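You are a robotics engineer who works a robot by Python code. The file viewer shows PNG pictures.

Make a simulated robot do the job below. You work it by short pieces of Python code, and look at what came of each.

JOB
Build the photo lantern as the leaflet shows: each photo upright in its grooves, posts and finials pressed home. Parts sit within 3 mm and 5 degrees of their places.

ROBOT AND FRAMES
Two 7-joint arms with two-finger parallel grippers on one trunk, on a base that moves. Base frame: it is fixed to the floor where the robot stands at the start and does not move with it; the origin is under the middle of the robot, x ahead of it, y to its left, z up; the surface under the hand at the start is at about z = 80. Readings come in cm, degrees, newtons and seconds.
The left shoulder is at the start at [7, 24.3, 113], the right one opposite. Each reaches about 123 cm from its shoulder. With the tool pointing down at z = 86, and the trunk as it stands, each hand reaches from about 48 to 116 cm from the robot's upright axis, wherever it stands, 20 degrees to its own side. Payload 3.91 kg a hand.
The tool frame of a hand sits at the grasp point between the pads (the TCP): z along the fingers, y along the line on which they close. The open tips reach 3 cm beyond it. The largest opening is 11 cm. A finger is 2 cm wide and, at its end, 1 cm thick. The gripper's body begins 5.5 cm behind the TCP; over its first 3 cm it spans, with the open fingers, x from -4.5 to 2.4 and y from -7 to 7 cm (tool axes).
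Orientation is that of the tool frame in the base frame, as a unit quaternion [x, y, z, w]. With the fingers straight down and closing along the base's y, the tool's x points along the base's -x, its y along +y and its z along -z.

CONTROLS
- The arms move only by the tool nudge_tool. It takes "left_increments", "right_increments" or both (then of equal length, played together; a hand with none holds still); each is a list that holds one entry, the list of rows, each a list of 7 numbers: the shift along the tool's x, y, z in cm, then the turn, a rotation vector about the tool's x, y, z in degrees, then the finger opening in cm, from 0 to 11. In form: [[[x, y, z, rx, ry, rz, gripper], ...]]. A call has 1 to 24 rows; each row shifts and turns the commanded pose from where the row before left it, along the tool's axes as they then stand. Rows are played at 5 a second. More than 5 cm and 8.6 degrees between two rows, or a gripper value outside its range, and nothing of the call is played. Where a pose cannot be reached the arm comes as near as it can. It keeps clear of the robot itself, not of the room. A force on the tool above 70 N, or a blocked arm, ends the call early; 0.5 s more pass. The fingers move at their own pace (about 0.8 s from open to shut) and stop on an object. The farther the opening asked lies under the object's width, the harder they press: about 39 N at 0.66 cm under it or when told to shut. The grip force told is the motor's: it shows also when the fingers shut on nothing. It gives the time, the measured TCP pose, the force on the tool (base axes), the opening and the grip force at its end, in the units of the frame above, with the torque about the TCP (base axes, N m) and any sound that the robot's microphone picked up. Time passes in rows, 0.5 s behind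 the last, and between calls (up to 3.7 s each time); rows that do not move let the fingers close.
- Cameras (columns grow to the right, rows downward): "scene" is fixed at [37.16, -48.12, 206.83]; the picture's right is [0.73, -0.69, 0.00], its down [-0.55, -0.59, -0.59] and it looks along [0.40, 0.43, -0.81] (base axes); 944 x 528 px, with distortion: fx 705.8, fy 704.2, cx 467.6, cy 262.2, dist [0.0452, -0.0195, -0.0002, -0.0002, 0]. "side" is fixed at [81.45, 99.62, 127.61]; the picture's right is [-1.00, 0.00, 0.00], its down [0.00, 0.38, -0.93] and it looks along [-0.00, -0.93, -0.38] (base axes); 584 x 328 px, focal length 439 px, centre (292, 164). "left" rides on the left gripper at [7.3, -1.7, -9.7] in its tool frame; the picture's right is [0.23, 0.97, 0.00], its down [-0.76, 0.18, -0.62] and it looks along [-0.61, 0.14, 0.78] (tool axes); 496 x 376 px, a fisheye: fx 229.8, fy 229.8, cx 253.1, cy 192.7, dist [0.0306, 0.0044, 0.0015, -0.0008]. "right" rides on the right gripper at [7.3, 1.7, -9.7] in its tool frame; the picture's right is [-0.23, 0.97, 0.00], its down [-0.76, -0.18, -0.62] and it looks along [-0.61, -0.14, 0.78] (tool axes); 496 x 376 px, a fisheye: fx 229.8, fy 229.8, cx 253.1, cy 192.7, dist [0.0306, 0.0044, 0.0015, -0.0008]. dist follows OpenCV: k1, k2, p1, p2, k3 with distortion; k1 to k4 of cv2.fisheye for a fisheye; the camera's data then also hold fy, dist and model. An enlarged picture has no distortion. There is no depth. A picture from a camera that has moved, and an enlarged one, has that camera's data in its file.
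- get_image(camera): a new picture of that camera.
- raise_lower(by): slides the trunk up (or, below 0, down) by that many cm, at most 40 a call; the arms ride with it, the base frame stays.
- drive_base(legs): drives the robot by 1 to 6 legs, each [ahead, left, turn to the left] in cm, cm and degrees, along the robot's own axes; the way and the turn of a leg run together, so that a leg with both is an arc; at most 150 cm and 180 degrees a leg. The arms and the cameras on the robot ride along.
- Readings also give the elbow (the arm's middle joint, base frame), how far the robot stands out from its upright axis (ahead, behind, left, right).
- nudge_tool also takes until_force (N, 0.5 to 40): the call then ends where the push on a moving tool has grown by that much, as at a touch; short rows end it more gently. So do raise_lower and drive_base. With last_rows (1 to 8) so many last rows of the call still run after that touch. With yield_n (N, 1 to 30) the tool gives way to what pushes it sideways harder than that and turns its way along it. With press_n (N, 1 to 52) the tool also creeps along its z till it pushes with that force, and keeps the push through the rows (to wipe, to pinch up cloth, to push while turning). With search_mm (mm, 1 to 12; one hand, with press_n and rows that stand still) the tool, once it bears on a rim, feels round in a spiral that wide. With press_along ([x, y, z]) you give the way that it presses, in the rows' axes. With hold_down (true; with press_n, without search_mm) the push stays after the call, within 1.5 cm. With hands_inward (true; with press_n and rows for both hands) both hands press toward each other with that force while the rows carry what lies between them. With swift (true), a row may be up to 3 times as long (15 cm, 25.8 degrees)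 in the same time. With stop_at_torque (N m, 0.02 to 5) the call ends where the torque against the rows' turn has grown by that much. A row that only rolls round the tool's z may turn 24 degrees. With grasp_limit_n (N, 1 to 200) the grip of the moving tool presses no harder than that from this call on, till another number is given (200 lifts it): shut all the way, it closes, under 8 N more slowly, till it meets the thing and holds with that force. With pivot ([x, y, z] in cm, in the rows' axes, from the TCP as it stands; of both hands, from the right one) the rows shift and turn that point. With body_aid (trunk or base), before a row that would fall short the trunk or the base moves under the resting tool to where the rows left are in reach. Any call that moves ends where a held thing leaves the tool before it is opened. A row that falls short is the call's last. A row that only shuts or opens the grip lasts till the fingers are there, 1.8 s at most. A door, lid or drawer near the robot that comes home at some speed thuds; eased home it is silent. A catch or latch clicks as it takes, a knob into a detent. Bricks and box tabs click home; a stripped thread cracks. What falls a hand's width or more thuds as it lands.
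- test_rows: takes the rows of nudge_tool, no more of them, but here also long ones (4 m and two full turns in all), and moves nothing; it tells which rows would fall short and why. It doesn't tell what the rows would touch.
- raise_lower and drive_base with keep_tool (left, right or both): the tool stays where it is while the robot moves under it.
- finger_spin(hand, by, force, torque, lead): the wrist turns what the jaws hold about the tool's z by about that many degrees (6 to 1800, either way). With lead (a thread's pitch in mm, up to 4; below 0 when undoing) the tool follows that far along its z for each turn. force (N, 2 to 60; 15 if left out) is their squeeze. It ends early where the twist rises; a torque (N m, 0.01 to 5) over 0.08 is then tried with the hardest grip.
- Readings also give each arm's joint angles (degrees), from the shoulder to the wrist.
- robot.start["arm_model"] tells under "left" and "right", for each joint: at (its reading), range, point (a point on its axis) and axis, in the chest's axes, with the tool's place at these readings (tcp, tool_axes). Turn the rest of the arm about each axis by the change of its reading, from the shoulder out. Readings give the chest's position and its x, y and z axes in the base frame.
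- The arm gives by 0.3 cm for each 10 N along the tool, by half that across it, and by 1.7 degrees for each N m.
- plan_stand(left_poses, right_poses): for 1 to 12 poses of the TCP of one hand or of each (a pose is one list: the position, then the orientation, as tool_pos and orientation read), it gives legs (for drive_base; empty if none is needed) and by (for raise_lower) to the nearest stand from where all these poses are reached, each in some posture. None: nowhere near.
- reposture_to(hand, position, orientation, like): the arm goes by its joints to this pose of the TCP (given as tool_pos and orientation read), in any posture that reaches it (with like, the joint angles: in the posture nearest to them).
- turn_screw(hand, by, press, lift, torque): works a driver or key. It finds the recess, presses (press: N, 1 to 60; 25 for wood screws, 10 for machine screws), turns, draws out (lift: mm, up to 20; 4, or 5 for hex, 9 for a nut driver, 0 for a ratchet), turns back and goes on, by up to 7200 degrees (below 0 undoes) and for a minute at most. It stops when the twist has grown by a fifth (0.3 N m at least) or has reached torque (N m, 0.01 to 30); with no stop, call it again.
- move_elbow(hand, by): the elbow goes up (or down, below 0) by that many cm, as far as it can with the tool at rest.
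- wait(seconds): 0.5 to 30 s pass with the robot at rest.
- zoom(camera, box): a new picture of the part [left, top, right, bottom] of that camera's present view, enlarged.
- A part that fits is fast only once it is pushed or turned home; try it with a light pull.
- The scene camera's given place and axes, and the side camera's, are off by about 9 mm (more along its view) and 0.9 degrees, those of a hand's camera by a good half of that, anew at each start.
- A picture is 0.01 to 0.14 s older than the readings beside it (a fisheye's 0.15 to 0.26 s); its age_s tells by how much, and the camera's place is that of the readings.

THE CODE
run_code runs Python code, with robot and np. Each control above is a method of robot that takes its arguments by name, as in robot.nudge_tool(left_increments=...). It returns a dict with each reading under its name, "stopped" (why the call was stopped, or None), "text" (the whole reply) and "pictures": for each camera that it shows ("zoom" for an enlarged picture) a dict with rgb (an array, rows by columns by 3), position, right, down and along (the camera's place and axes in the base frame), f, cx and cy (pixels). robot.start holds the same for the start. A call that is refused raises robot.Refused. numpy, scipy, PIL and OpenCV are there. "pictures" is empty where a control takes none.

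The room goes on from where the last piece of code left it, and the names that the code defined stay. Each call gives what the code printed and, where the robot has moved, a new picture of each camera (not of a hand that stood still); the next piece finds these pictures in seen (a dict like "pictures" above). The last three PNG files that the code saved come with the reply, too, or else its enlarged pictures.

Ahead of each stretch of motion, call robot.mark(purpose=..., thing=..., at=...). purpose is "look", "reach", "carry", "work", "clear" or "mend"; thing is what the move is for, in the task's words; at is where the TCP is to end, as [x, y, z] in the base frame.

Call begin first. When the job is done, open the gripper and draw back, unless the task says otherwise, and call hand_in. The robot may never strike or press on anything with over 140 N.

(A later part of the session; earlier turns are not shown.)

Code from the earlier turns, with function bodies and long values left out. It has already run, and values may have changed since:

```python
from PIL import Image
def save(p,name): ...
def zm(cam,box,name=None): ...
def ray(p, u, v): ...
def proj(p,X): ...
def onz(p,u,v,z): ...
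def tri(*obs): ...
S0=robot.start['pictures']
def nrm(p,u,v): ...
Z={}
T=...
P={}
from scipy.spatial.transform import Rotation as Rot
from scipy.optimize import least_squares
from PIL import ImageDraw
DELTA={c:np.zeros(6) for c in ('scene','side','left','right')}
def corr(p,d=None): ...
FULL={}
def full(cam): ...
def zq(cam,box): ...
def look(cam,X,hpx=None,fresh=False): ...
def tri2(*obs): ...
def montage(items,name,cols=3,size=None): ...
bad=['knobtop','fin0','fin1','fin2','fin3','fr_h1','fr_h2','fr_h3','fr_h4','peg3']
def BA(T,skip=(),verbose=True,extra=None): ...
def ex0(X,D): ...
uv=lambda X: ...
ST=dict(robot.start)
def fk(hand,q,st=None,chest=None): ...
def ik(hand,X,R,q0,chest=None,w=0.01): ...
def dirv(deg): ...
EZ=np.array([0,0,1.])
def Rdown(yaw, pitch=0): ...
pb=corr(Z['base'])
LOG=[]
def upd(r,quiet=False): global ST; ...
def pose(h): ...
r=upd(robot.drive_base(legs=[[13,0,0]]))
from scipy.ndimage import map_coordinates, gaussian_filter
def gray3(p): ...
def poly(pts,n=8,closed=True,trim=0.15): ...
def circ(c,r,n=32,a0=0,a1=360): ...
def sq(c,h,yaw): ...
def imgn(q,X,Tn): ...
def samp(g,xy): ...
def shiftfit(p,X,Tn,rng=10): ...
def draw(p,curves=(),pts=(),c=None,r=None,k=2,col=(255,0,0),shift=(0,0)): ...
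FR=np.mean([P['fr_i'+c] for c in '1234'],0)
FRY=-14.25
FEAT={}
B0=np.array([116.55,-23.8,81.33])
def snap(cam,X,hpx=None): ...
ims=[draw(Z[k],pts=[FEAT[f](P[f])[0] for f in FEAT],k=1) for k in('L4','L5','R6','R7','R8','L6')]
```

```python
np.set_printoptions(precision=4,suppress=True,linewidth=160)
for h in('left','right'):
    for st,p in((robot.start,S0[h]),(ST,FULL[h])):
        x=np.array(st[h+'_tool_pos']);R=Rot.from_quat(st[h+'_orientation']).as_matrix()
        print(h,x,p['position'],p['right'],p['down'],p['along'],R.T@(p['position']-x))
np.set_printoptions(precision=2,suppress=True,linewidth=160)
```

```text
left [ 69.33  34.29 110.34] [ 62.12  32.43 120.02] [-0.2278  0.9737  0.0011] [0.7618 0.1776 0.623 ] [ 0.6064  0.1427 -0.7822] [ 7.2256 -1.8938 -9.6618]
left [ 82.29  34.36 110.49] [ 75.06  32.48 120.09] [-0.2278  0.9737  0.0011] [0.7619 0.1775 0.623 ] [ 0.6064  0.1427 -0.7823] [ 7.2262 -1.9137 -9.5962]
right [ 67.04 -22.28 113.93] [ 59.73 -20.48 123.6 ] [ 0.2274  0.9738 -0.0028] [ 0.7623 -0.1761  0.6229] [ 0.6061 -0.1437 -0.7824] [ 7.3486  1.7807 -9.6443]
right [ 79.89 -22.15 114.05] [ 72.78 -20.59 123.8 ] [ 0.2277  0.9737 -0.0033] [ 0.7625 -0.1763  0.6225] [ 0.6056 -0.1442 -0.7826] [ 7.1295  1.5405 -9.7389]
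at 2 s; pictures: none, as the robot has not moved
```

```python
SH={}
def corr(p,d=None,s=None):
    d=DELTA[p['cam']] if d is None else d
    if '_R' not in p:
        R=np.array([p['right'],p['down'],p['along']],float).T
        U_,_,Vt=np.linalg.svd(R);p['_R']=U_@Vt
    R=p['_R']
    if s is None: s=SH.get(p.get('shot'),np.zeros(6))
    R2=Rot.from_rotvec(np.radians(s[3:])).as_matrix()@R@Rot.from_rotvec(np.radians(d[3:])).as_matrix()
    q=dict(p);q['position']=np.array(p['position'])+R@d[:3]+s[:3];q['right'],q['down'],q['along']=R2.T
    return q
for n in 'abcd': FEAT['frh_'+n]=lambda X:poly(sq(X,0.80,FRY))
for n in 'abcd': FEAT['b0_'+n]=lambda X:poly(sq(X,0.46,-12.36))
for c in 'abcd': FEAT['roofhole_'+c]=lambda X:circ(X,0.38)
def addobs(p,names,rng=8,show=None):
    h,w=p['rgb'].shape[:2]
    for f in names:
        X,Tn=FEAT[f](P[f]);a=proj(corr(p),X)
        if a.min()<3 or a[:,0].max()>w-3 or a[:,1].max()>h-3: continue
        d,qual=shiftfit(p,X,Tn,rng);uv_=proj(corr(p),P[f])[0]+d
        T.setdefault(f,[]);T[f]=[o for o in T[f] if o[0] is not p]+[(p,uv_[0],uv_[1])]
        if show is not None:
            r=int(max(np.ptp(a,axis=0))*.5+10);im=draw(p,pts=[X],c=uv_,r=r,k=75/r,shift=d);ImageDraw.Draw(im).text((2,2),f+' '+p['cam']+' %.1f'%qual,fill=(255,255,0));show.append(im)
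show=[]
rh=['roofhole_'+c for c in 'abcd'];fh=['frh_'+c for c in 'abcd'];bh=['b0_'+c for c in 'abcd']
for k in('L1','L4','R2','R6','roof2','sroof'): addobs(Z[k],rh,show=show)
addobs(Z['roof'],rh[:3],show=show)
for k in('mid','sroof','L5','R3'): addobs(Z[k],fh,5,show=show)
addobs(Z['base'],bh,show=show);addobs(Z['R7'],['b0_a','b0_d'],14,show=show);addobs(Z['L6'],['b0_a','b0_b','b0_d'],14,show=show)
montage(show,'a.png',10)
def BA(skip=(),verbose=True,extra=None,keys=None):
    names=[k for k in T if k not in skip and len(T[k])>0]
    X0=np.array([P[k] for k in names]);cams=list(DELTA)
    pics={};
    for n,k in enumerate(names):
        for p,u,v in T[k]: pics.setdefault(id(p),(p,[],[],[]));e=pics[id(p)];e[1].append(n);e[2].append((u,v));e[3].append(0.5 if k in FEAT else 1.3)
    shots=sorted({p['shot'] for p,_,_,_ in pics.values() if p['cam'] in('left','right')})
    sig={'scene':[.45,.45,.7,.55,.55,.55],'side':[.45,.45,.7,.55,.55,.55],'left':[.3,.3,.35,.3,.3,.3],'right':[.3,.3,.35,.3,.3,.3]}
    ns=6*len(shots)
    def res(x):
        D={c:x[6*i:6*i+6] for i,c in enumerate(cams)};S={s:x[24+6*i:30+6*i] for i,s in enumerate(shots)}
        X=x[24+ns:].reshape(-1,3);r=[]
        for p,idx,o,sg in pics.values():
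            e=((proj(corr(p,D[p['cam']],S.get(p['shot'],np.zeros(6))),X[idx])-o)/np.array(sg)[:,None]).ravel()
            r.append(np.sign(e)*np.sqrt(2*2.25*(np.sqrt(1+e*e/2.25)-1)))
        for c in cams: r.append(D[c]/sig[c])
        for s in shots: r.append(S[s]/[.07,.07,.07,.04,.04,.04])
        r.append(((X-X0)/5).ravel())
        if extra: r.append(extra(dict(zip(names,X)),D))
        return np.concatenate(r)
    s=least_squares(res,np.r_[np.concatenate([DELTA[c] for c in cams]),np.concatenate([SH.get(s,np.zeros(6)) for s in shots]),X0.ravel()],max_nfev=15)
    for i,c in enumerate(cams): DELTA[c]=s.x[6*i:6*i+6]
    C=np.linalg.inv(s.jac.T@s.jac);sd_=np.sqrt(np.diag(C))
    for i,c in enumerate(cams): print(c,DELTA[c],sd_[6*i:6*i+6])
    for i,c in enumerate(shots):
        SH[c]=s.x[24+6*i:30+6*i]
        if verbose: print(c,SH[c])
    for n,k in enumerate(names):
        P[k]=s.x[24+ns+3*n:27+ns+3*n]
        if verbose and (k in FEAT): print(k,P[k],sd_[24+ns+3*n:27+ns+3*n],[round(float(np.linalg.norm(proj(corr(p),P[k])[0]-[u,v])),1) for p,u,v in T[k]])
def sqres(X,names):
    A=np.array([X[n] for n in names]);d=np.array([np.linalg.norm(A[i]-A[i-1]) for i in range(4)]+[np.linalg.norm(A[0]-A[2])/2**.5,np.linalg.norm(A[1]-A[3])/2**.5])
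    return (A[:,2]-A[:,2].mean())/.015,d
def ex1(X,D):
    groups=[['roofhole_'+c for c in 'abdc'],fh]+[[g+c for c in 'abcd'] for g in('b0_','b1_') if g+'a' in X]
    rs=[sqres(X,g) for g in groups];d=np.concatenate([r[1] for r in rs])
    return np.r_[ex0(X,D),np.concatenate([r[0] for r in rs]),(d-d.mean())/.015]
BA(bad,extra=ex1);print(sqres(P,fh)[1])
```

```text
scene [-0.6   0.83  0.04  0.12 -0.24  0.47] [0.27 0.27 0.4  0.1  0.1  0.12]
side [-0.61  0.05  0.16 -0.15  0.08 -0.53] [0.28 0.25 0.35 0.09 0.13 0.11]
left [-0.   -0.16 -0.52 -0.17 -0.12 -0.25] [0.2  0.19 0.21 0.1  0.11 0.12]
right [ 0.24  0.36  0.33 -0.07  0.15 -0.35] [0.21 0.2  0.21 0.1  0.11 0.12]
('left', 0.0) [-0.05  0.02  0.02  0.    0.01  0.  ]
('left', 2.0) [ 0.03 -0.03 -0.01 -0.01 -0.01  0.  ]
('right', 0.0) [ 0.   -0.01  0.09 -0.01 -0.01  0.  ]
('right', 2.0) [ 0.02  0.02 -0.09  0.01  0.01  0.01]
roofhole_a [74.84 12.41 82.07] [0.19 0.19 0.24] [0.3, 0.1, 0.3, 0.1, 0.3, 0.3, 0.1]
roofhole_b [85.33  9.77 82.07] [0.2  0.2  0.24] [0.2, 0.2, 0.3, 0.1, 0.2, 0.4, 0.2]
roofhole_c [72.19  1.92 82.07] [0.2  0.19 0.24] [0.2, 0.0, 0.1, 0.2, 0.2, 0.1, 0.3]
roofhole_d [82.69 -0.73 82.07] [0.2  0.2  0.24] [0.1, 0.3, 0.3, 0.2, 0.3, 0.4]
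frh_a [75.92 16.71 81.92] [0.2  0.2  0.24] [0.4, 0.1, 0.6]
frh_b [86.41 14.07 81.92] [0.2  0.2  0.24] [0.3, 0.5, 0.5, 0.0]
frh_c [89.06 24.56 81.93] [0.21 0.21 0.25] [0.2, 0.5, 0.1]
frh_d [78.56 27.21 81.93] [0.2  0.2  0.24] [0.2, 0.2, 0.2]
b0_a [109.91 -27.92  81.92] [0.26 0.25 0.25] [0.1, 0.2, 0.1]
b0_b [120.48 -30.23  81.92] [0.29 0.27 0.26] [0.1, 0.1]
b0_c [122.79 -19.65  81.92] [0.28 0.25 0.26] [0.1]
b0_d [112.22 -17.34  81.92] [0.26 0.24 0.25] [0.1, 0.2, 0.1]
[10.83 10.83 10.82 10.83 10.83 10.82]
at 2 s; pictures: a.png
```

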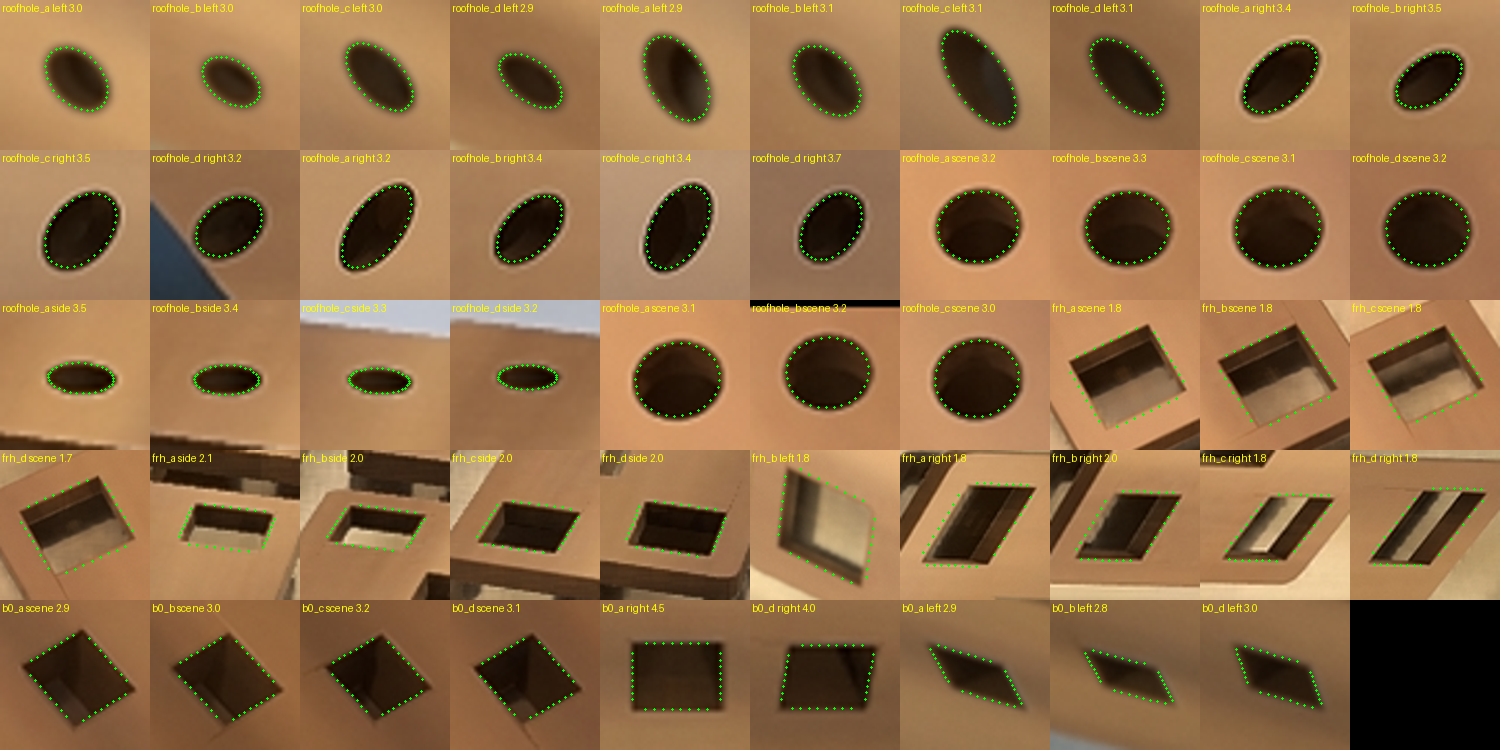

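```python
from scipy.special import comb
def bez(ctrl,t):
    ctrl=np.array(ctrl,float);n=len(ctrl)-1
    return sum(comb(n,i)*((1-t)**(n-i)*t**i)[:,None]*ctrl[i] for i in range(n+1))
def rounded(pts,rad):
    # polyline with rounded corners, densely sampled
    pts=[np.array(p,float) for p in pts];out=[pts[0]]
    for i in range(1,len(pts)-1):
        a,b,c=pts[i-1:i+2];r=rad[i-1] if np.ndim(rad) else rad
        la,lc=np.linalg.norm(a-b),np.linalg.norm(c-b)
        ra=min(r,la*(1 if i==1 else .5));rc=min(r,lc*(1 if i==len(pts)-2 else .5))
        out+=list(bez([b+(a-b)/la*ra,b,b+(c-b)/lc*rc],np.linspace(0,1,20)))
    out.append(pts[-1]);out=np.array(out)
    s=np.r_[0,np.cumsum(np.linalg.norm(np.diff(out,axis=0),axis=1)+1e-9)]
    ss=np.linspace(0,s[-1],400);return np.c_[[np.interp(ss,s,out[:,i]) for i in range(3)]].T
GRIP={'left':11.,'right':11.}
CMD={}
def smooth(x): x=np.clip(x,0,1);return x*x*(3-2*x)
def plan(h,via,R1=None,grip=None,rad=8,rot=(0,1),gw=(0,.7),v=4.4,w=8.0,start=None,ease=(1,1),rv=None):
    x0,R0=start or CMD.get(h) or pose(h);R1=R0 if R1 is None else R1
    X=rounded([x0]+list(via),rad);t=np.linspace(0,1,400)
    rv=Rot.from_matrix(R1@R0.T).as_rotvec() if rv is None else rv
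    f=np.clip((t-rot[0])/(rot[1]-rot[0]),0,1);f=.5*f+.5*smooth(f)
    cost=np.maximum(np.linalg.norm(np.diff(X,axis=0),axis=1)/v,np.degrees(np.linalg.norm(rv))*np.diff(f)/w)+1e-9
    c=np.r_[0,np.cumsum(cost)]
    for n in range(1,200):
        k=np.arange(n)+.5;sp=np.ones(n)
        if ease[0]: sp=np.minimum(sp,(k+.3)/(1.8*ease[0]))
        if ease[1]: sp=np.minimum(sp,(n-k+.1)/(2.2*ease[1]))
        if sp.sum()>=c[-1]: break
    ck=np.cumsum(sp)/sp.sum()*c[-1];tk=np.interp(ck,c,t)
    g0=GRIP[h];g1=g0 if grip is None else grip
    return [(np.array([np.interp(a,t,X[:,i]) for i in range(3)]),Rot.from_rotvec(rv*np.interp(a,t,f)).as_matrix()@R0,float(g0+(g1-g0)*np.clip((a-gw[0])/(gw[1]-gw[0]),0,1))) for a in tk]
def torows(h,ps,start=None):
    x,R=start or CMD.get(h) or pose(h);rows=[]
    for X,Rn,g in ps:
        rows.append([round(float(a),4) for a in np.r_[R.T@(X-x),np.degrees(Rot.from_matrix(R.T@Rn).as_rotvec()),g]]);x,R=X,Rn
    return rows
def brief(h):
    x,R=pose(h);s='%s t=%.1f pos %s F %s T %s w %.2f gf %.1f q %s'%(h,ST['clock'],x,np.array(ST[h+'_wrist_force']),np.array(ST[h+'_ft_torque']),ST[h+'_grip_width'],ST[h+'_finger_force'],np.round(ST[h+'_joint angles']))
    if h in CMD: s+=' err %s %s'%(x-CMD[h][0],np.degrees(Rot.from_matrix(R@CMD[h][1].T).as_rotvec()))
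    print(s)
    std=('clock','left_','right_','trunk travel','robot x','stands out','chest ')
    ex=[l for l in ST['text'].split('\n') if not l.startswith(std)]
    if ex or ST['stopped']: print('  >>',ST['stopped'],ex)
def play(h,ps,**kw):
    for i in range(0,len(ps),24):
        part=ps[i:i+24];r=upd(robot.nudge_tool(**{h+'_increments':[torows(h,part)]},**kw),True)
        GRIP[h]=part[-1][2];CMD[h]=(part[-1][0],part[-1][1])
        if r['stopped'] or 'press_n' in kw:
            brief(h);CMD[h]=pose(h);return r
    brief(h);return r
def test(h,ps):
    print(len(ps),'rows',robot.test_rows(**{h+'_increments':[torows(h,ps if len(ps)<=24 else ps[1::2]+ps[-1:])]})['text'])
def mark(p,thing,at): robot.mark(purpose=p,thing=thing,at=[float(a) for a in at])
for h in('left','right'):
    p=S0[h];CMD[h]=(pose(h)[0],Rdown(0))
B0=np.mean([P[b] for b in bh],0);BY=-12.33;U=dirv(BY);V=dirv(BY+90)
GB=B0-4.6*V
ps=plan('right',[GB+[-12,2,22],GB+[0,0,7.5]],Rdown(BY),7.6,rad=14)
test('right',ps)
test('right',ps+[(GB+[0,0,2.1],Rdown(BY),7.6)])
```

```text
12 rows every row is in reach
13 rows every row is in reach
at 2 s; pictures: scene, side
```

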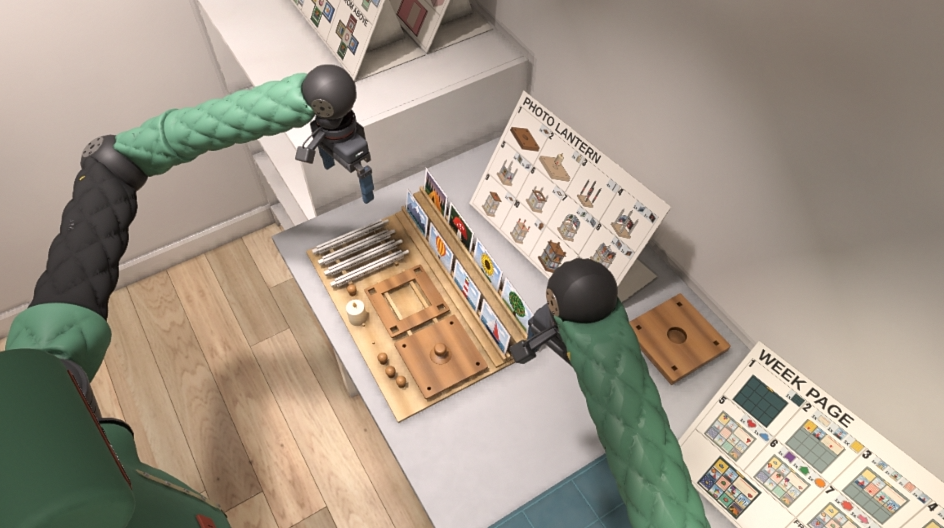

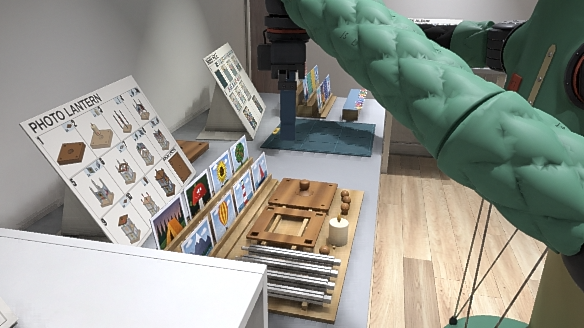

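```python
mark('reach','base',GB+[0,0,2.1])
play('right',ps)
for c in DELTA: full(c)
Z['wk1']=zq('scene',[690,290,840,374]);Z['wk2']=zq('side',[170,40,270,96])
montage([Z['wk1']['rgb'],Z['wk2']['rgb']],'a.png',2)
Z['R9']=snap('right',B0,90);
x,R=pose('right')
def fingers(x,R,w,z0=0):
    out=[]
    for s in(-1,1):
        out.append(np.array([x+R@[a,s*w/2,b] for a,b in((-1,z0),(-1,3),(1,3),(1,z0))]))
    return out
draw(Z['R9'],curves=fingers(x,R,ST['right_grip_width']),pts=[FEAT[f](P[f])[0] for f in bh]+[circ(B0,1.95)[0]],k=2).save('b.png')
print(ST['right_elbow'])
```

```text
right t=5.6 pos [115.31 -28.61  89.37] F [0.4 0.8 0.4] T [0.   0.   0.01] w 7.59 gf 0.2 q [  85.   31.  -84.   59.  -96.   90. -140.] err [-0.06 -0.33 -0.05] [0.01 0.11 0.04]
  >> None ["right joints allow a turn about the tool's z of: [310.0, -30.0]"]
[68.34, -48.87, 108.92]
at 6 s; pictures: scene, right, side, a.png, b.png
```

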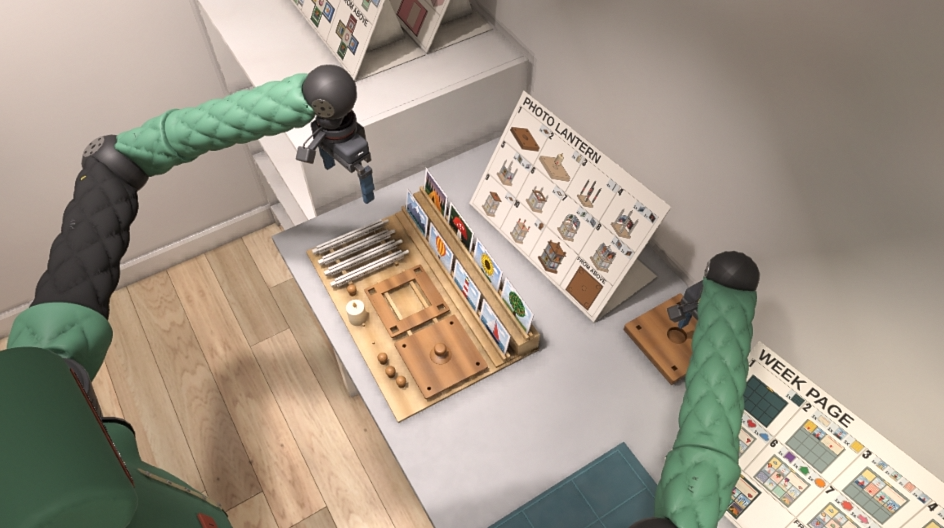

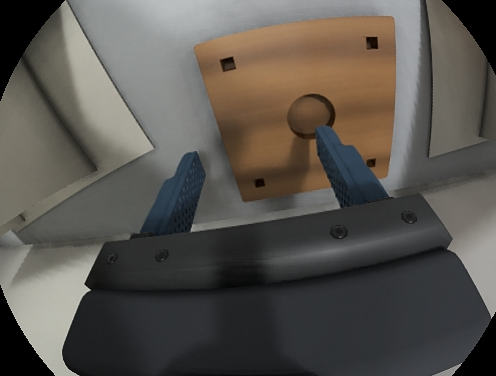

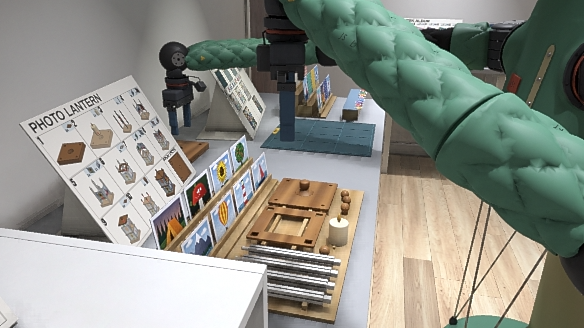

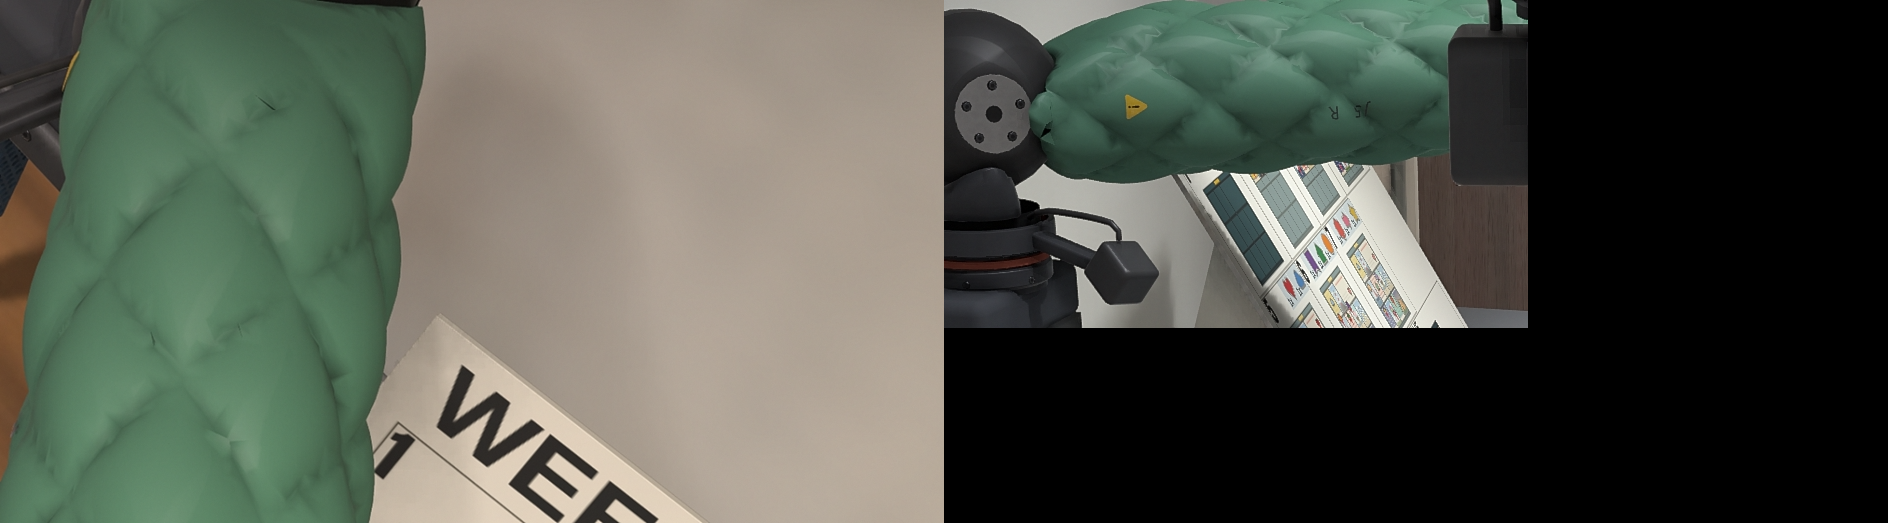

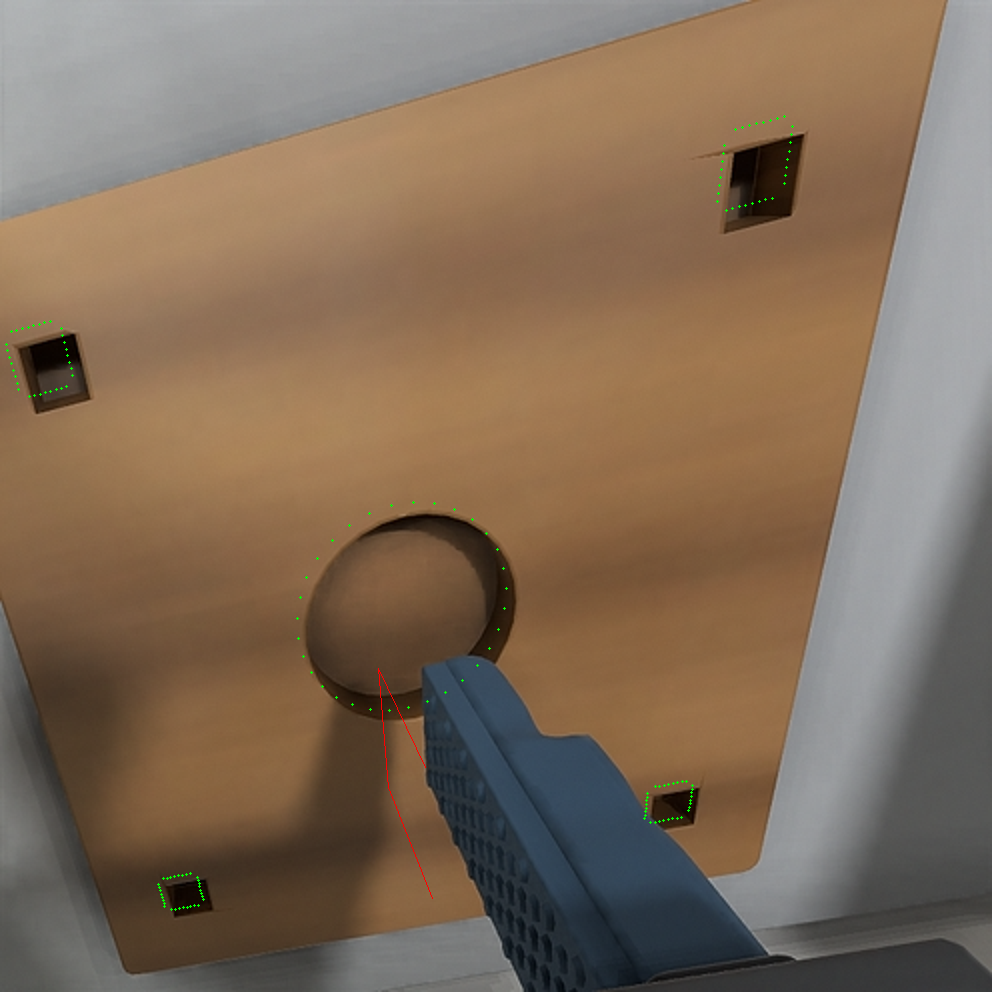

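```python
addobs(Z['R9'],bh,14)
BA(bad,verbose=False,extra=ex1)
top=onz(corr(Z['wk1']),440,315,106.4);bot=P['weekbl'];print(top,bot)
edge=np.linspace(bot,top,60)
def forearm_gap(q,obst,h='right'):
    x,R,pts=fk(h,q);off=0
    seg=np.linspace(pts[4],pts[5],40)
    return np.linalg.norm(seg[:,None]-obst[None],axis=2).min(),pts[4],pts[5]
q=np.array(ST['right_joint angles']);x,R,pts=fk('right',q);print(x,pose('right')[0]);off=x-pose('right')[0]
print('now',forearm_gap(q,edge+off))
for s in(-1,1):
    q2,e=ik('right',B0+s*4.6*V+[0,0,2.1]+off,Rdown(BY),q);print(s,forearm_gap(q2,edge+off))
Z['Rf1']=zq('right',[165,135,225,195]);Z['Rf2']=zq('right',[295,110,355,170])
Z['Lf1']=zq('left',[140,120,200,180]);Z['Lf2']=zq('left',[305,155,365,215])
montage([Z[k]['rgb'] for k in('Rf1','Rf2','Lf1','Lf2')],'a.png',2)
```

```text
scene [-0.43  0.84 -0.3   0.14 -0.26  0.38] [0.24 0.27 0.25 0.09 0.09 0.08]
side [-0.59  0.12 -0.12 -0.16 -0.01 -0.56] [0.27 0.24 0.28 0.09 0.1  0.1 ]
left [ 0.03 -0.13 -0.5  -0.18 -0.06 -0.33] [0.2  0.19 0.21 0.1  0.09 0.1 ]
right [ 0.1   0.42  0.4  -0.14  0.23 -0.41] [0.18 0.18 0.2  0.09 0.08 0.09]
[109.5  -38.42 106.4 ] [ 94.72 -37.67  80.04]
[114.48 -28.53  90.32] [115.31 -28.61  89.37]
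now (np.float64(6.27234016555884), array([ 84.3 , -44.42, 108.86]), array([114.32, -28.57, 109.32]))
-1 (np.float64(5.2881173338230925), array([ 84.42, -43.79, 105.43]), array([114.54, -28.21, 103.97]))
1 (np.float64(11.39852240660473), array([ 87.08, -36.08, 105.41]), array([116.5 , -19.22, 103.97]))
at 6 s; pictures: a.png
```

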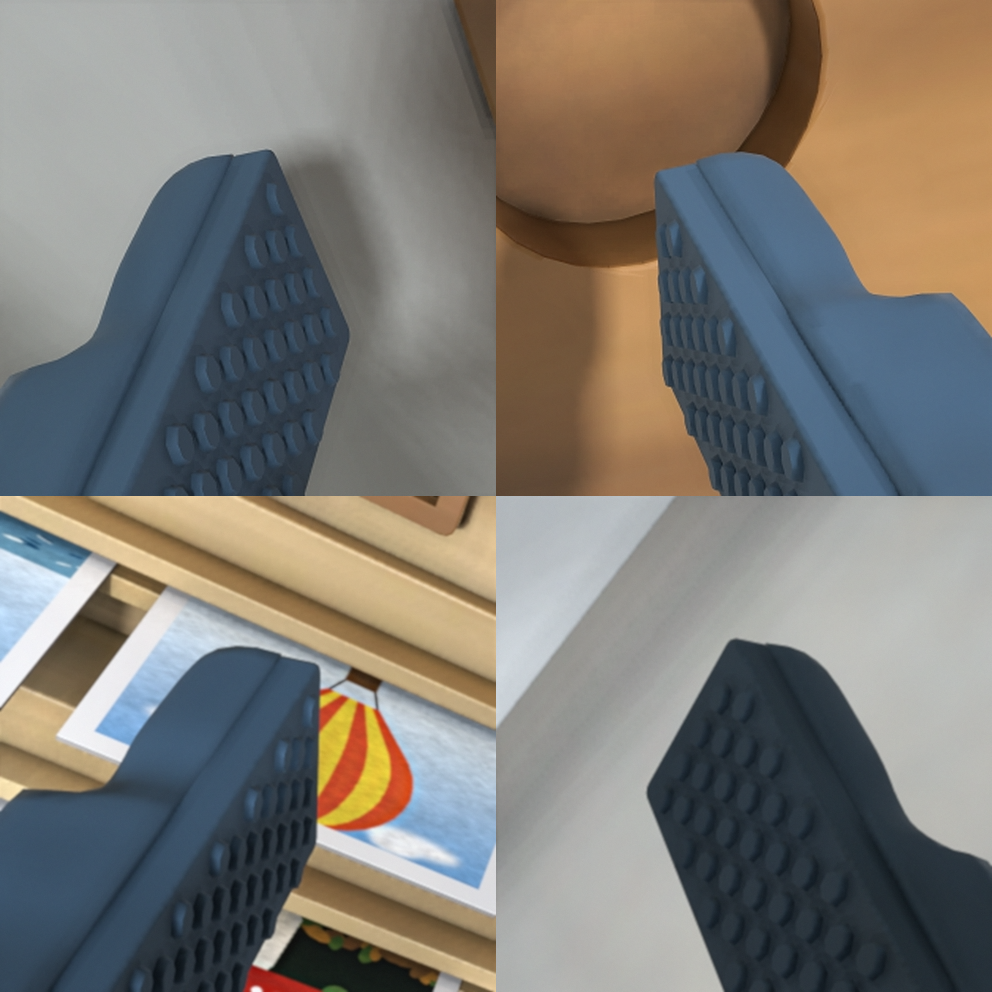

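```python
MOUNT={}
for h,sy in(('left',-1),('right',1)):
    Rs=[]
    for st,p in((robot.start,S0[h]),(ST,FULL[h])):
        Rt=Rot.from_quat(st[h+'_orientation']).as_matrix();Rs.append(Rt.T@np.array([p['right'],p['down'],p['along']]).T)
    Rm=Rot.from_matrix(Rs).mean().as_matrix();print(h,Rm.round(4).tolist())
    MOUNT[h]=[np.array([7.3,1.7*sy,-9.7]),Rm]
def intool(p,d=None):
    q=dict(p);t,Rm=MOUNT[p['cam']];q['position']=t;q['_R']=Rm;q['shot']=None
    return corr(q,d)
FT=[('Rf1',272,150,(1,-3.795,3)),('Rf1',350,335,(-1,-3.795,3)),('Rf2',161,170,(1,3.795,3)),('Lf1',319,168,(1,-5.495,3)),('Lf2',238,143,(1,5.495,3)),('Lf2',151,299,(-1,5.495,3))]
for k,u,v,X in FT:
    print(k,X,onz(intool(Z[k]),u,v,3),onz(intool(Z[k],np.zeros(6)),u,v,3))
```

```text
left [[0.2299, -0.7605, -0.6073], [0.9732, 0.1777, 0.1459], [-0.0031, -0.6246, 0.781]]
right [[-0.228, -0.7608, -0.6076], [0.9737, -0.1788, -0.1416], [-0.0009, -0.6239, 0.7815]]
Rf1 (1, -3.795, 3) [ 0.87 -3.31  3.  ] [ 1.51 -3.31  3.  ]
Rf1 (-1, -3.795, 3) [-0.99 -3.32  3.  ] [-0.35 -3.34  3.  ]
Rf2 (1, 3.795, 3) [0.88 4.16 3.  ] [1.45 4.18 3.  ]
Lf1 (1, -5.495, 3) [ 0.81 -5.08  3.  ] [ 0.65 -4.9   3.  ]
Lf2 (1, 5.495, 3) [0.81 5.8  3.  ] [0.59 5.71 3.  ]
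Lf2 (-1, 5.495, 3) [-1.11  5.81  3.  ] [-1.28  5.71  3.  ]
at 6 s; pictures: none, as the robot has not moved
```

```python
FT=[(Z[k],u,v,np.array([X[0]*0.94,X[1]-np.sign(X[1])*0.04,2.98])) for k,u,v,X in FT]
def ex2(X,D):
    r=[ex1(X,D)]
    for p,u,v,Xt in FT:
        q=intool(p,D[p['cam']]);r.append((onz(q,u,v,Xt[2])-Xt)[:2]/.05)
    return np.concatenate(r)
BA(bad,verbose=True,extra=ex2)
for p,u,v,X in FT: print(X,onz(intool(p),u,v,3))
B0=np.mean([P[b] for b in bh],0);print(B0)
q=corr(Z['R9'])
draw(Z['R9'],pts=[circ(B0,1.9)[0],circ(B0-[0,0,1.2],1.9)[0],poly(sq(B0,7.45,BY),30,trim=0)[0]],k=2).save('b.png')
```

```text
scene [-0.27  1.02 -0.57  0.11 -0.27  0.37] [0.2  0.23 0.13 0.09 0.08 0.06]
side [-0.45 -0.04  0.22 -0.14 -0.01 -0.58] [0.16 0.17 0.15 0.08 0.08 0.1 ]
left [-0.28 -0.28 -0.66 -0.17 -0.09 -0.35] [0.04 0.04 0.07 0.09 0.08 0.07]
right [-0.31  0.48  0.35 -0.1   0.22 -0.44] [0.04 0.03 0.08 0.08 0.07 0.06]
('left', 0.0) [-0.06  0.01  0.02  0.    0.01 -0.  ]
('left', 2.0) [ 0.05 -0.03 -0.   -0.   -0.02  0.  ]
('right', 0.0) [-0.01  0.01  0.09 -0.01 -0.01 -0.  ]
('right', 2.0) [ 0.04  0.06 -0.08  0.02  0.01  0.  ]
('right', 5.6) [-0.01 -0.03 -0.01 -0.01 -0.    0.01]
roofhole_a [74.8  12.01 82.  ] [0.06 0.05 0.09] [0.2, 0.1, 0.4, 0.1, 0.3, 0.3, 0.1]
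roofhole_b [85.33  9.37 82.  ] [0.06 0.05 0.09] [0.2, 0.2, 0.3, 0.0, 0.2, 0.4, 0.2]
roofhole_c [72.16  1.47 82.  ] [0.06 0.05 0.09] [0.2, 0.0, 0.1, 0.2, 0.2, 0.1, 0.2]
roofhole_d [82.69 -1.17 82.  ] [0.06 0.05 0.09] [0.1, 0.3, 0.2, 0.2, 0.3, 0.4]
frh_a [75.87 16.32 81.85] [0.06 0.05 0.09] [0.4, 0.1, 0.6]
frh_b [86.41 13.69 81.85] [0.06 0.05 0.09] [0.3, 0.5, 0.5, 0.1]
frh_c [89.05 24.23 81.85] [0.07 0.05 0.09] [0.2, 0.5, 0.1]
frh_d [78.51 26.86 81.85] [0.06 0.06 0.09] [0.2, 0.3, 0.1]
b0_a [110.06 -28.4   81.87] [0.08 0.06 0.1 ] [0.1, 0.3, 0.1]
b0_b [120.67 -30.7   81.87] [0.09 0.07 0.1 ] [0.1, 0.1, 0.3]
b0_c [122.97 -20.09  81.87] [0.09 0.07 0.1 ] [0.1, 0.1]
b0_d [112.36 -17.78  81.87] [0.08 0.06 0.1 ] [0.3, 0.2, 0.1, 0.2]
[ 0.94 -3.75  2.98] [ 0.93 -3.75  3.  ]
[-0.94 -3.75  2.98] [-0.95 -3.76  3.  ]
[0.94 3.75 2.98] [0.93 3.77 3.  ]
[ 0.94 -5.46  2.98] [ 0.94 -5.45  3.  ]
[0.94 5.46 2.98] [0.94 5.46 3.  ]
[-0.94  5.46  2.98] [-0.98  5.47  3.  ]
[116.52 -24.24  81.87]
at 6 s; pictures: b.png
```

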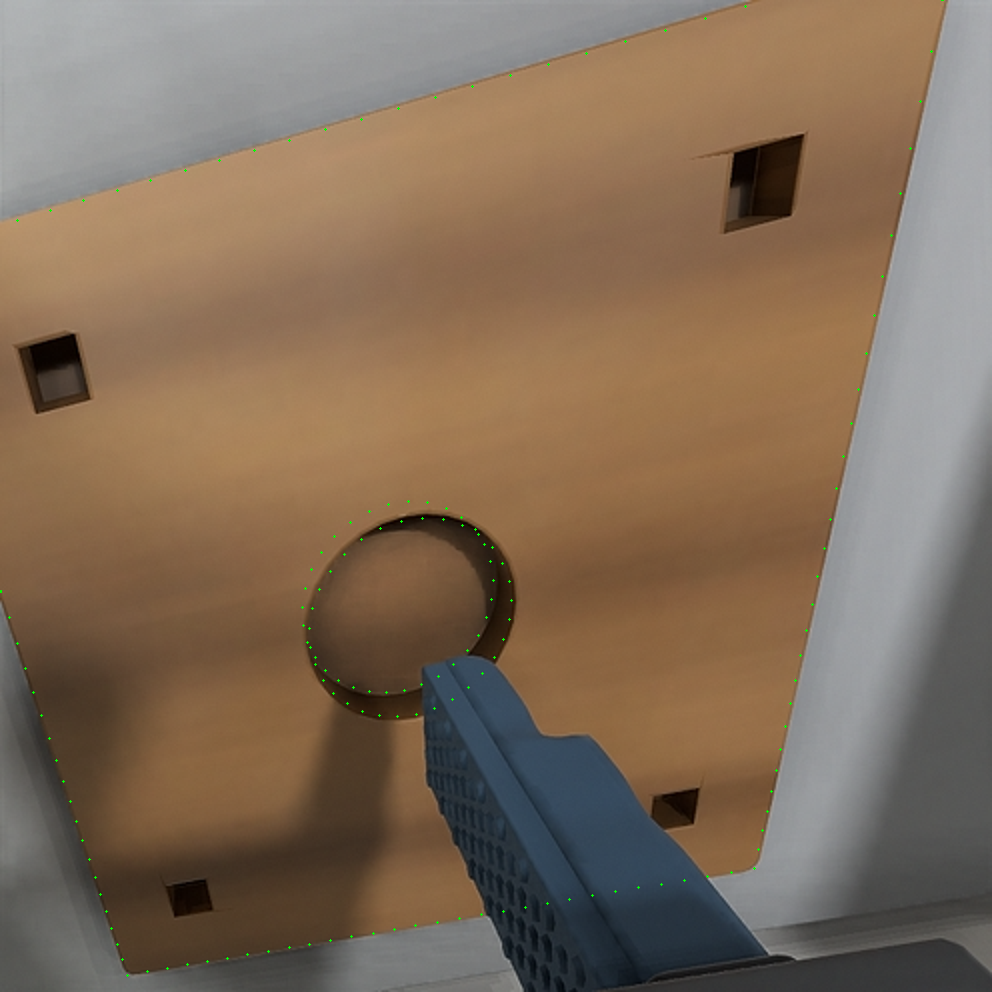

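```python
ims=[]
R10=[snap('right',P[f],25) for f in bh]+[snap('right',B0,32)]
for p in R10: ims.append(draw(p,pts=[FEAT[f](P[f])[0] for f in bh]+[circ(B0,1.9,48)[0]],k=1))
ims.append(draw(Z['base'],pts=[circ(B0,1.9,48)[0]],c=B0,r=83,k=3))
montage(ims,'a.png',3)
print([ (p['f'],p['cx'],p['cy']) for p in R10+[Z['R9']]])
```

```text
[(1621.9, 456.3, 1267.8), (1850.3, 199.2, 326.8), (1685.2, -717.4, 498.1), (1085.8, -497.6, 1182.5), (1481.5, -163.5, 775.4), (453.8, 82.1, 468.0)]
at 6 s; pictures: a.png
```

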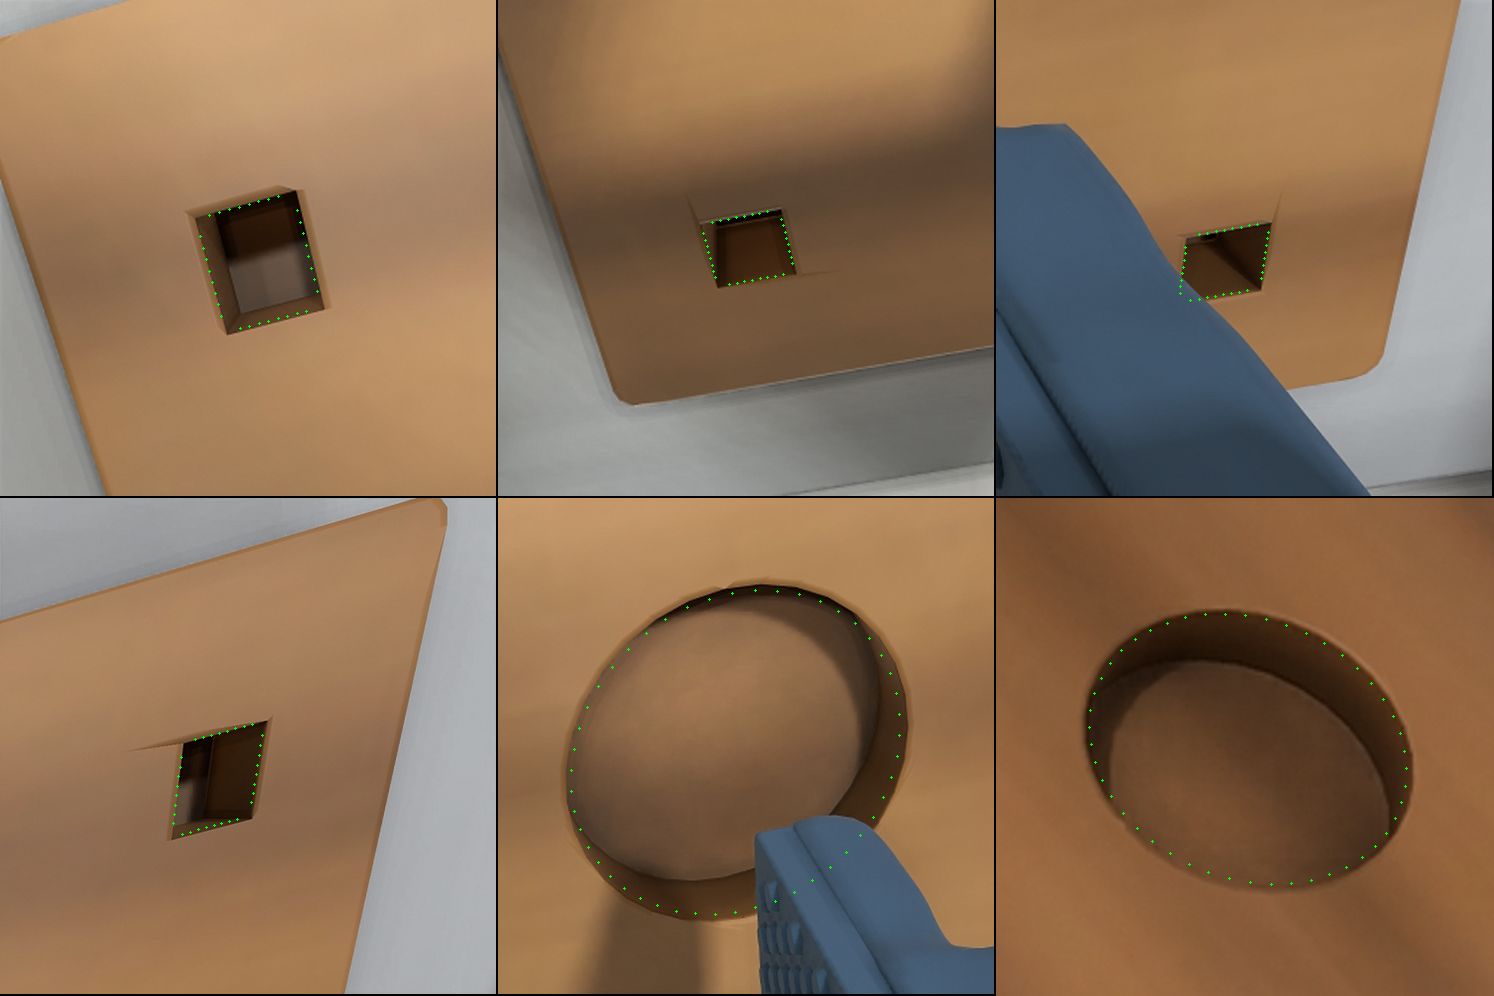

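```python
def campose(h,p=None,useSH=True):
    p=p or FULL[h];t,Rm=MOUNT[h]
    s=SH.get(p.get('shot'),np.zeros(6)) if useSH else np.zeros(6)
    q=corr(p,np.zeros(6),s);R=np.array([q['right'],q['down'],q['along']]).T@Rm.T
    return q['position']-R@t,R
_full=full
PAIRS={'left':{},'right':{}}
def full(cam):
    p=_full(cam);p['shot']=(cam,ST['clock'])
    if cam in PAIRS: PAIRS[cam][tuple(ST[cam+'_tool_pos'])]=(pose(cam)[0],np.array(p['position']),p)
    return p
def fresh():
    for c in DELTA: full(c)
fresh()
xv,Rv=campose('right');print(xv,pose('right')[0],CMD['right'][0])
CMD['right']=(xv,CMD['right'][1])
GB=B0+4.6*V
mark('reach','base',GB+[0,0,2.1])
ps=plan('right',[GB+[0,0,6.8],GB+[0,0,2.1]],rad=3,v=2.6)
play('right',ps)
fresh()
print(campose('right')[0])
```

```text
[115.31 -28.55  89.47] [115.31 -28.61  89.37] [115.37 -28.28  89.42]
right t=7.5 pos [117.6  -19.76  83.9 ] F [-0.8 -1.1  3.4] T [-0.15  0.02  0.02] w 7.60 gf 0.5 q [  83.   22.  -85.   51.  -97.   87. -138.] err [ 0.1  -0.01 -0.07] [-0.11  0.01  0.04]
  >> None ["right joints allow a turn about the tool's z of: [310.0, -30.0]"]
[117.6  -19.82  84.05]
at 7 s; pictures: scene, right, side
```

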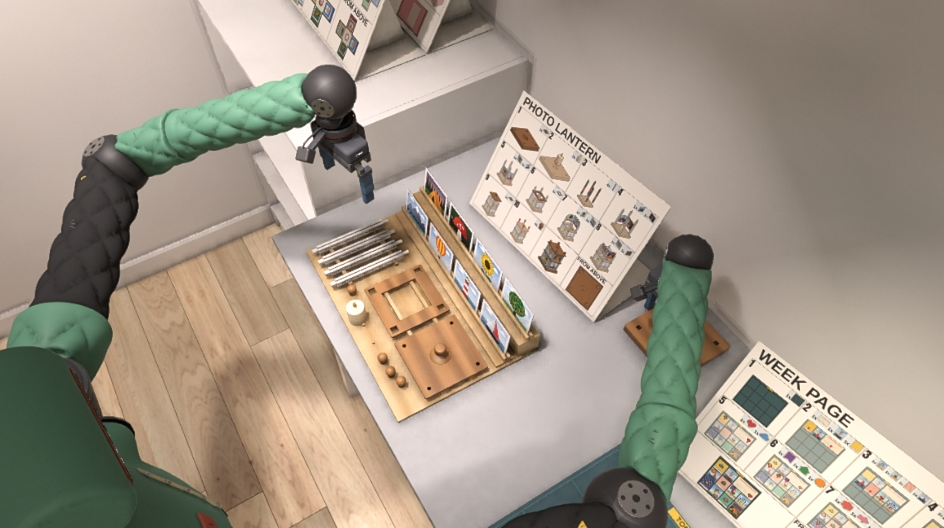

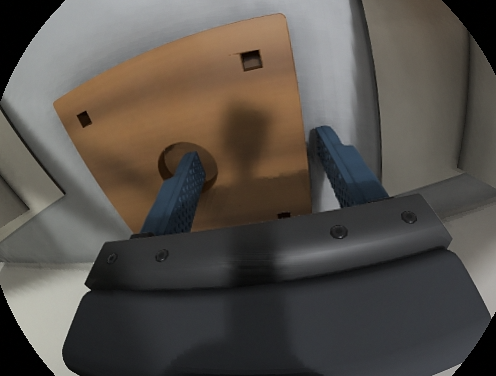

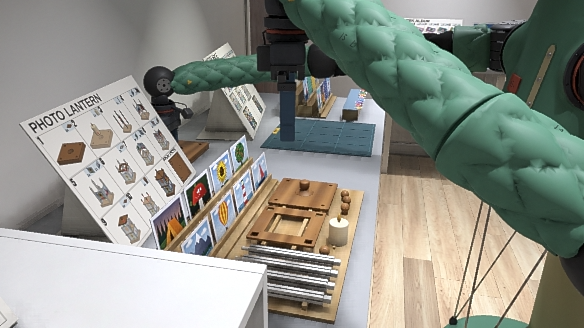

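```python
def hold(h,g,n=4,dx=(0,0,0)):
    x,R=CMD[h];return [(x+np.array(dx,float),R,g)]*n
play('right',hold('right',4.8,4,(0,0,.2)))
CB=80.0*U+2.2*V+[0,0,B0[2]]
mark('carry','base',CB+4.6*V+[0,0,2.3])
x,R=CMD['right']
play('right',[(x+[0,0,d],R,4.8) for d in(.3,.7,1.2,1.7,2.2)],until_force=15)
fresh()
```

```text
right t=8.6 pos [117.69 -19.63  84.  ] F [ 0.9 -1.2  0.6] T [-0.13  0.13  0.07] w 5.49 gf 38.3 q [  83.   22.  -85.   52.  -97.   87. -138.] err [ 0.19  0.12 -0.17] [-0.57  0.06  0.04]
  >> None ["right joints allow a turn about the tool's z of: [310.0, -30.0]"]
right t=10.3 pos [117.63 -19.62  86.22] F [-0.8 -0.2 -3.7] T [ 0.14 -0.02 -0.01] w 5.49 gf 38.1 q [  84.   22.  -85.   52.  -96.   88. -138.] err [ 0.13  0.13 -0.15] [0.   0.   0.04]
  >> None ["right joints allow a turn about the tool's z of: [310.0, -30.0]"]
at 10 s; pictures: scene, right, side
```

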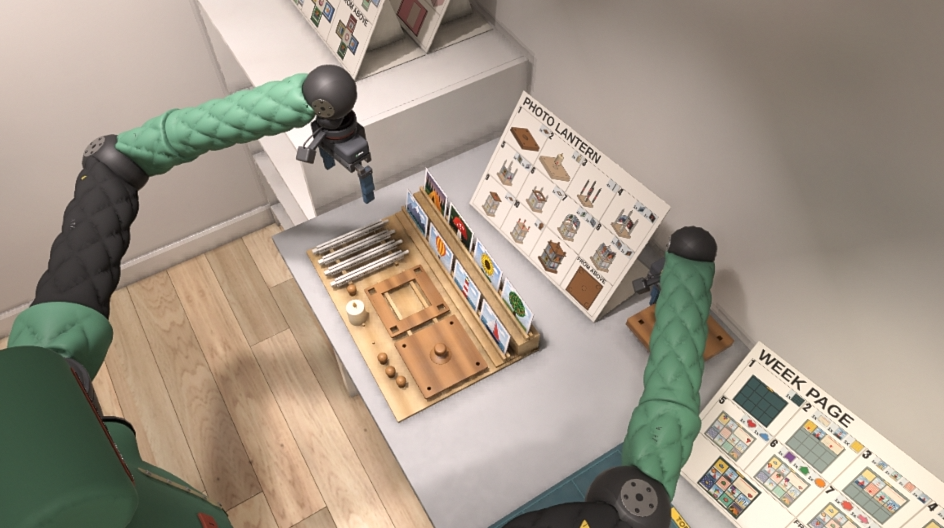

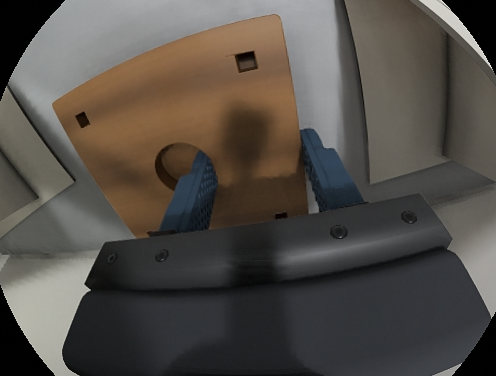

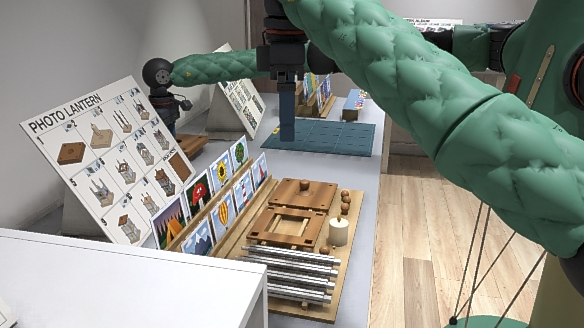

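```python
x,R=CMD['right'];G1=CB+4.6*V
ps=plan('right',[x-4*U-.5*V+[0,0,1.2],G1+6*U+[0,0,5.6],G1+[0,0,3.5]],rad=6,v=3.8)
play('right',ps)
x,R=CMD['right']
play('right',[(x-[0,0,d],R,4.8) for d in(.3,.6,.8,1.0,1.15,1.3,1.45)],until_force=4)
fresh()
```

```text
right t=13.1 pos [ 79.74 -10.32  85.28] F [-0.2  0.1 -3.7] T [ 0.11 -0.06  0.01] w 5.49 gf 38.7 q [ 80.  42. -87. 117. -99.  90. -93.] err [ 0.13  0.12 -0.09] [-0.23  0.02 -0.07]
  >> None ["right joints allow a turn about the tool's z of: [270.0, -80.0]"]
right t=15.4 pos [ 79.81 -10.33  84.08] F [-0.4  0.1 -1.6] T [-0.11 -0.11  0.  ] w 5.49 gf 38.4 q [  79.   42.  -87.  117. -100.   90.  -93.] err [0.2  0.11 0.16] [-0.33  0.15 -0.07]
  >> stopped in row 7 (right hand): the force on the tool changed by as much as was asked; the commanded pose now lies on the row's line, as far along as the tool got ["right joints allow a turn about the tool's z of: [270.0, -80.0]", "stopped in row 7 (right hand): the force on the tool changed by as much as was asked; the commanded pose now lies on the row's line, as far along as the tool got"]
at 15 s; pictures: scene, right, side
```

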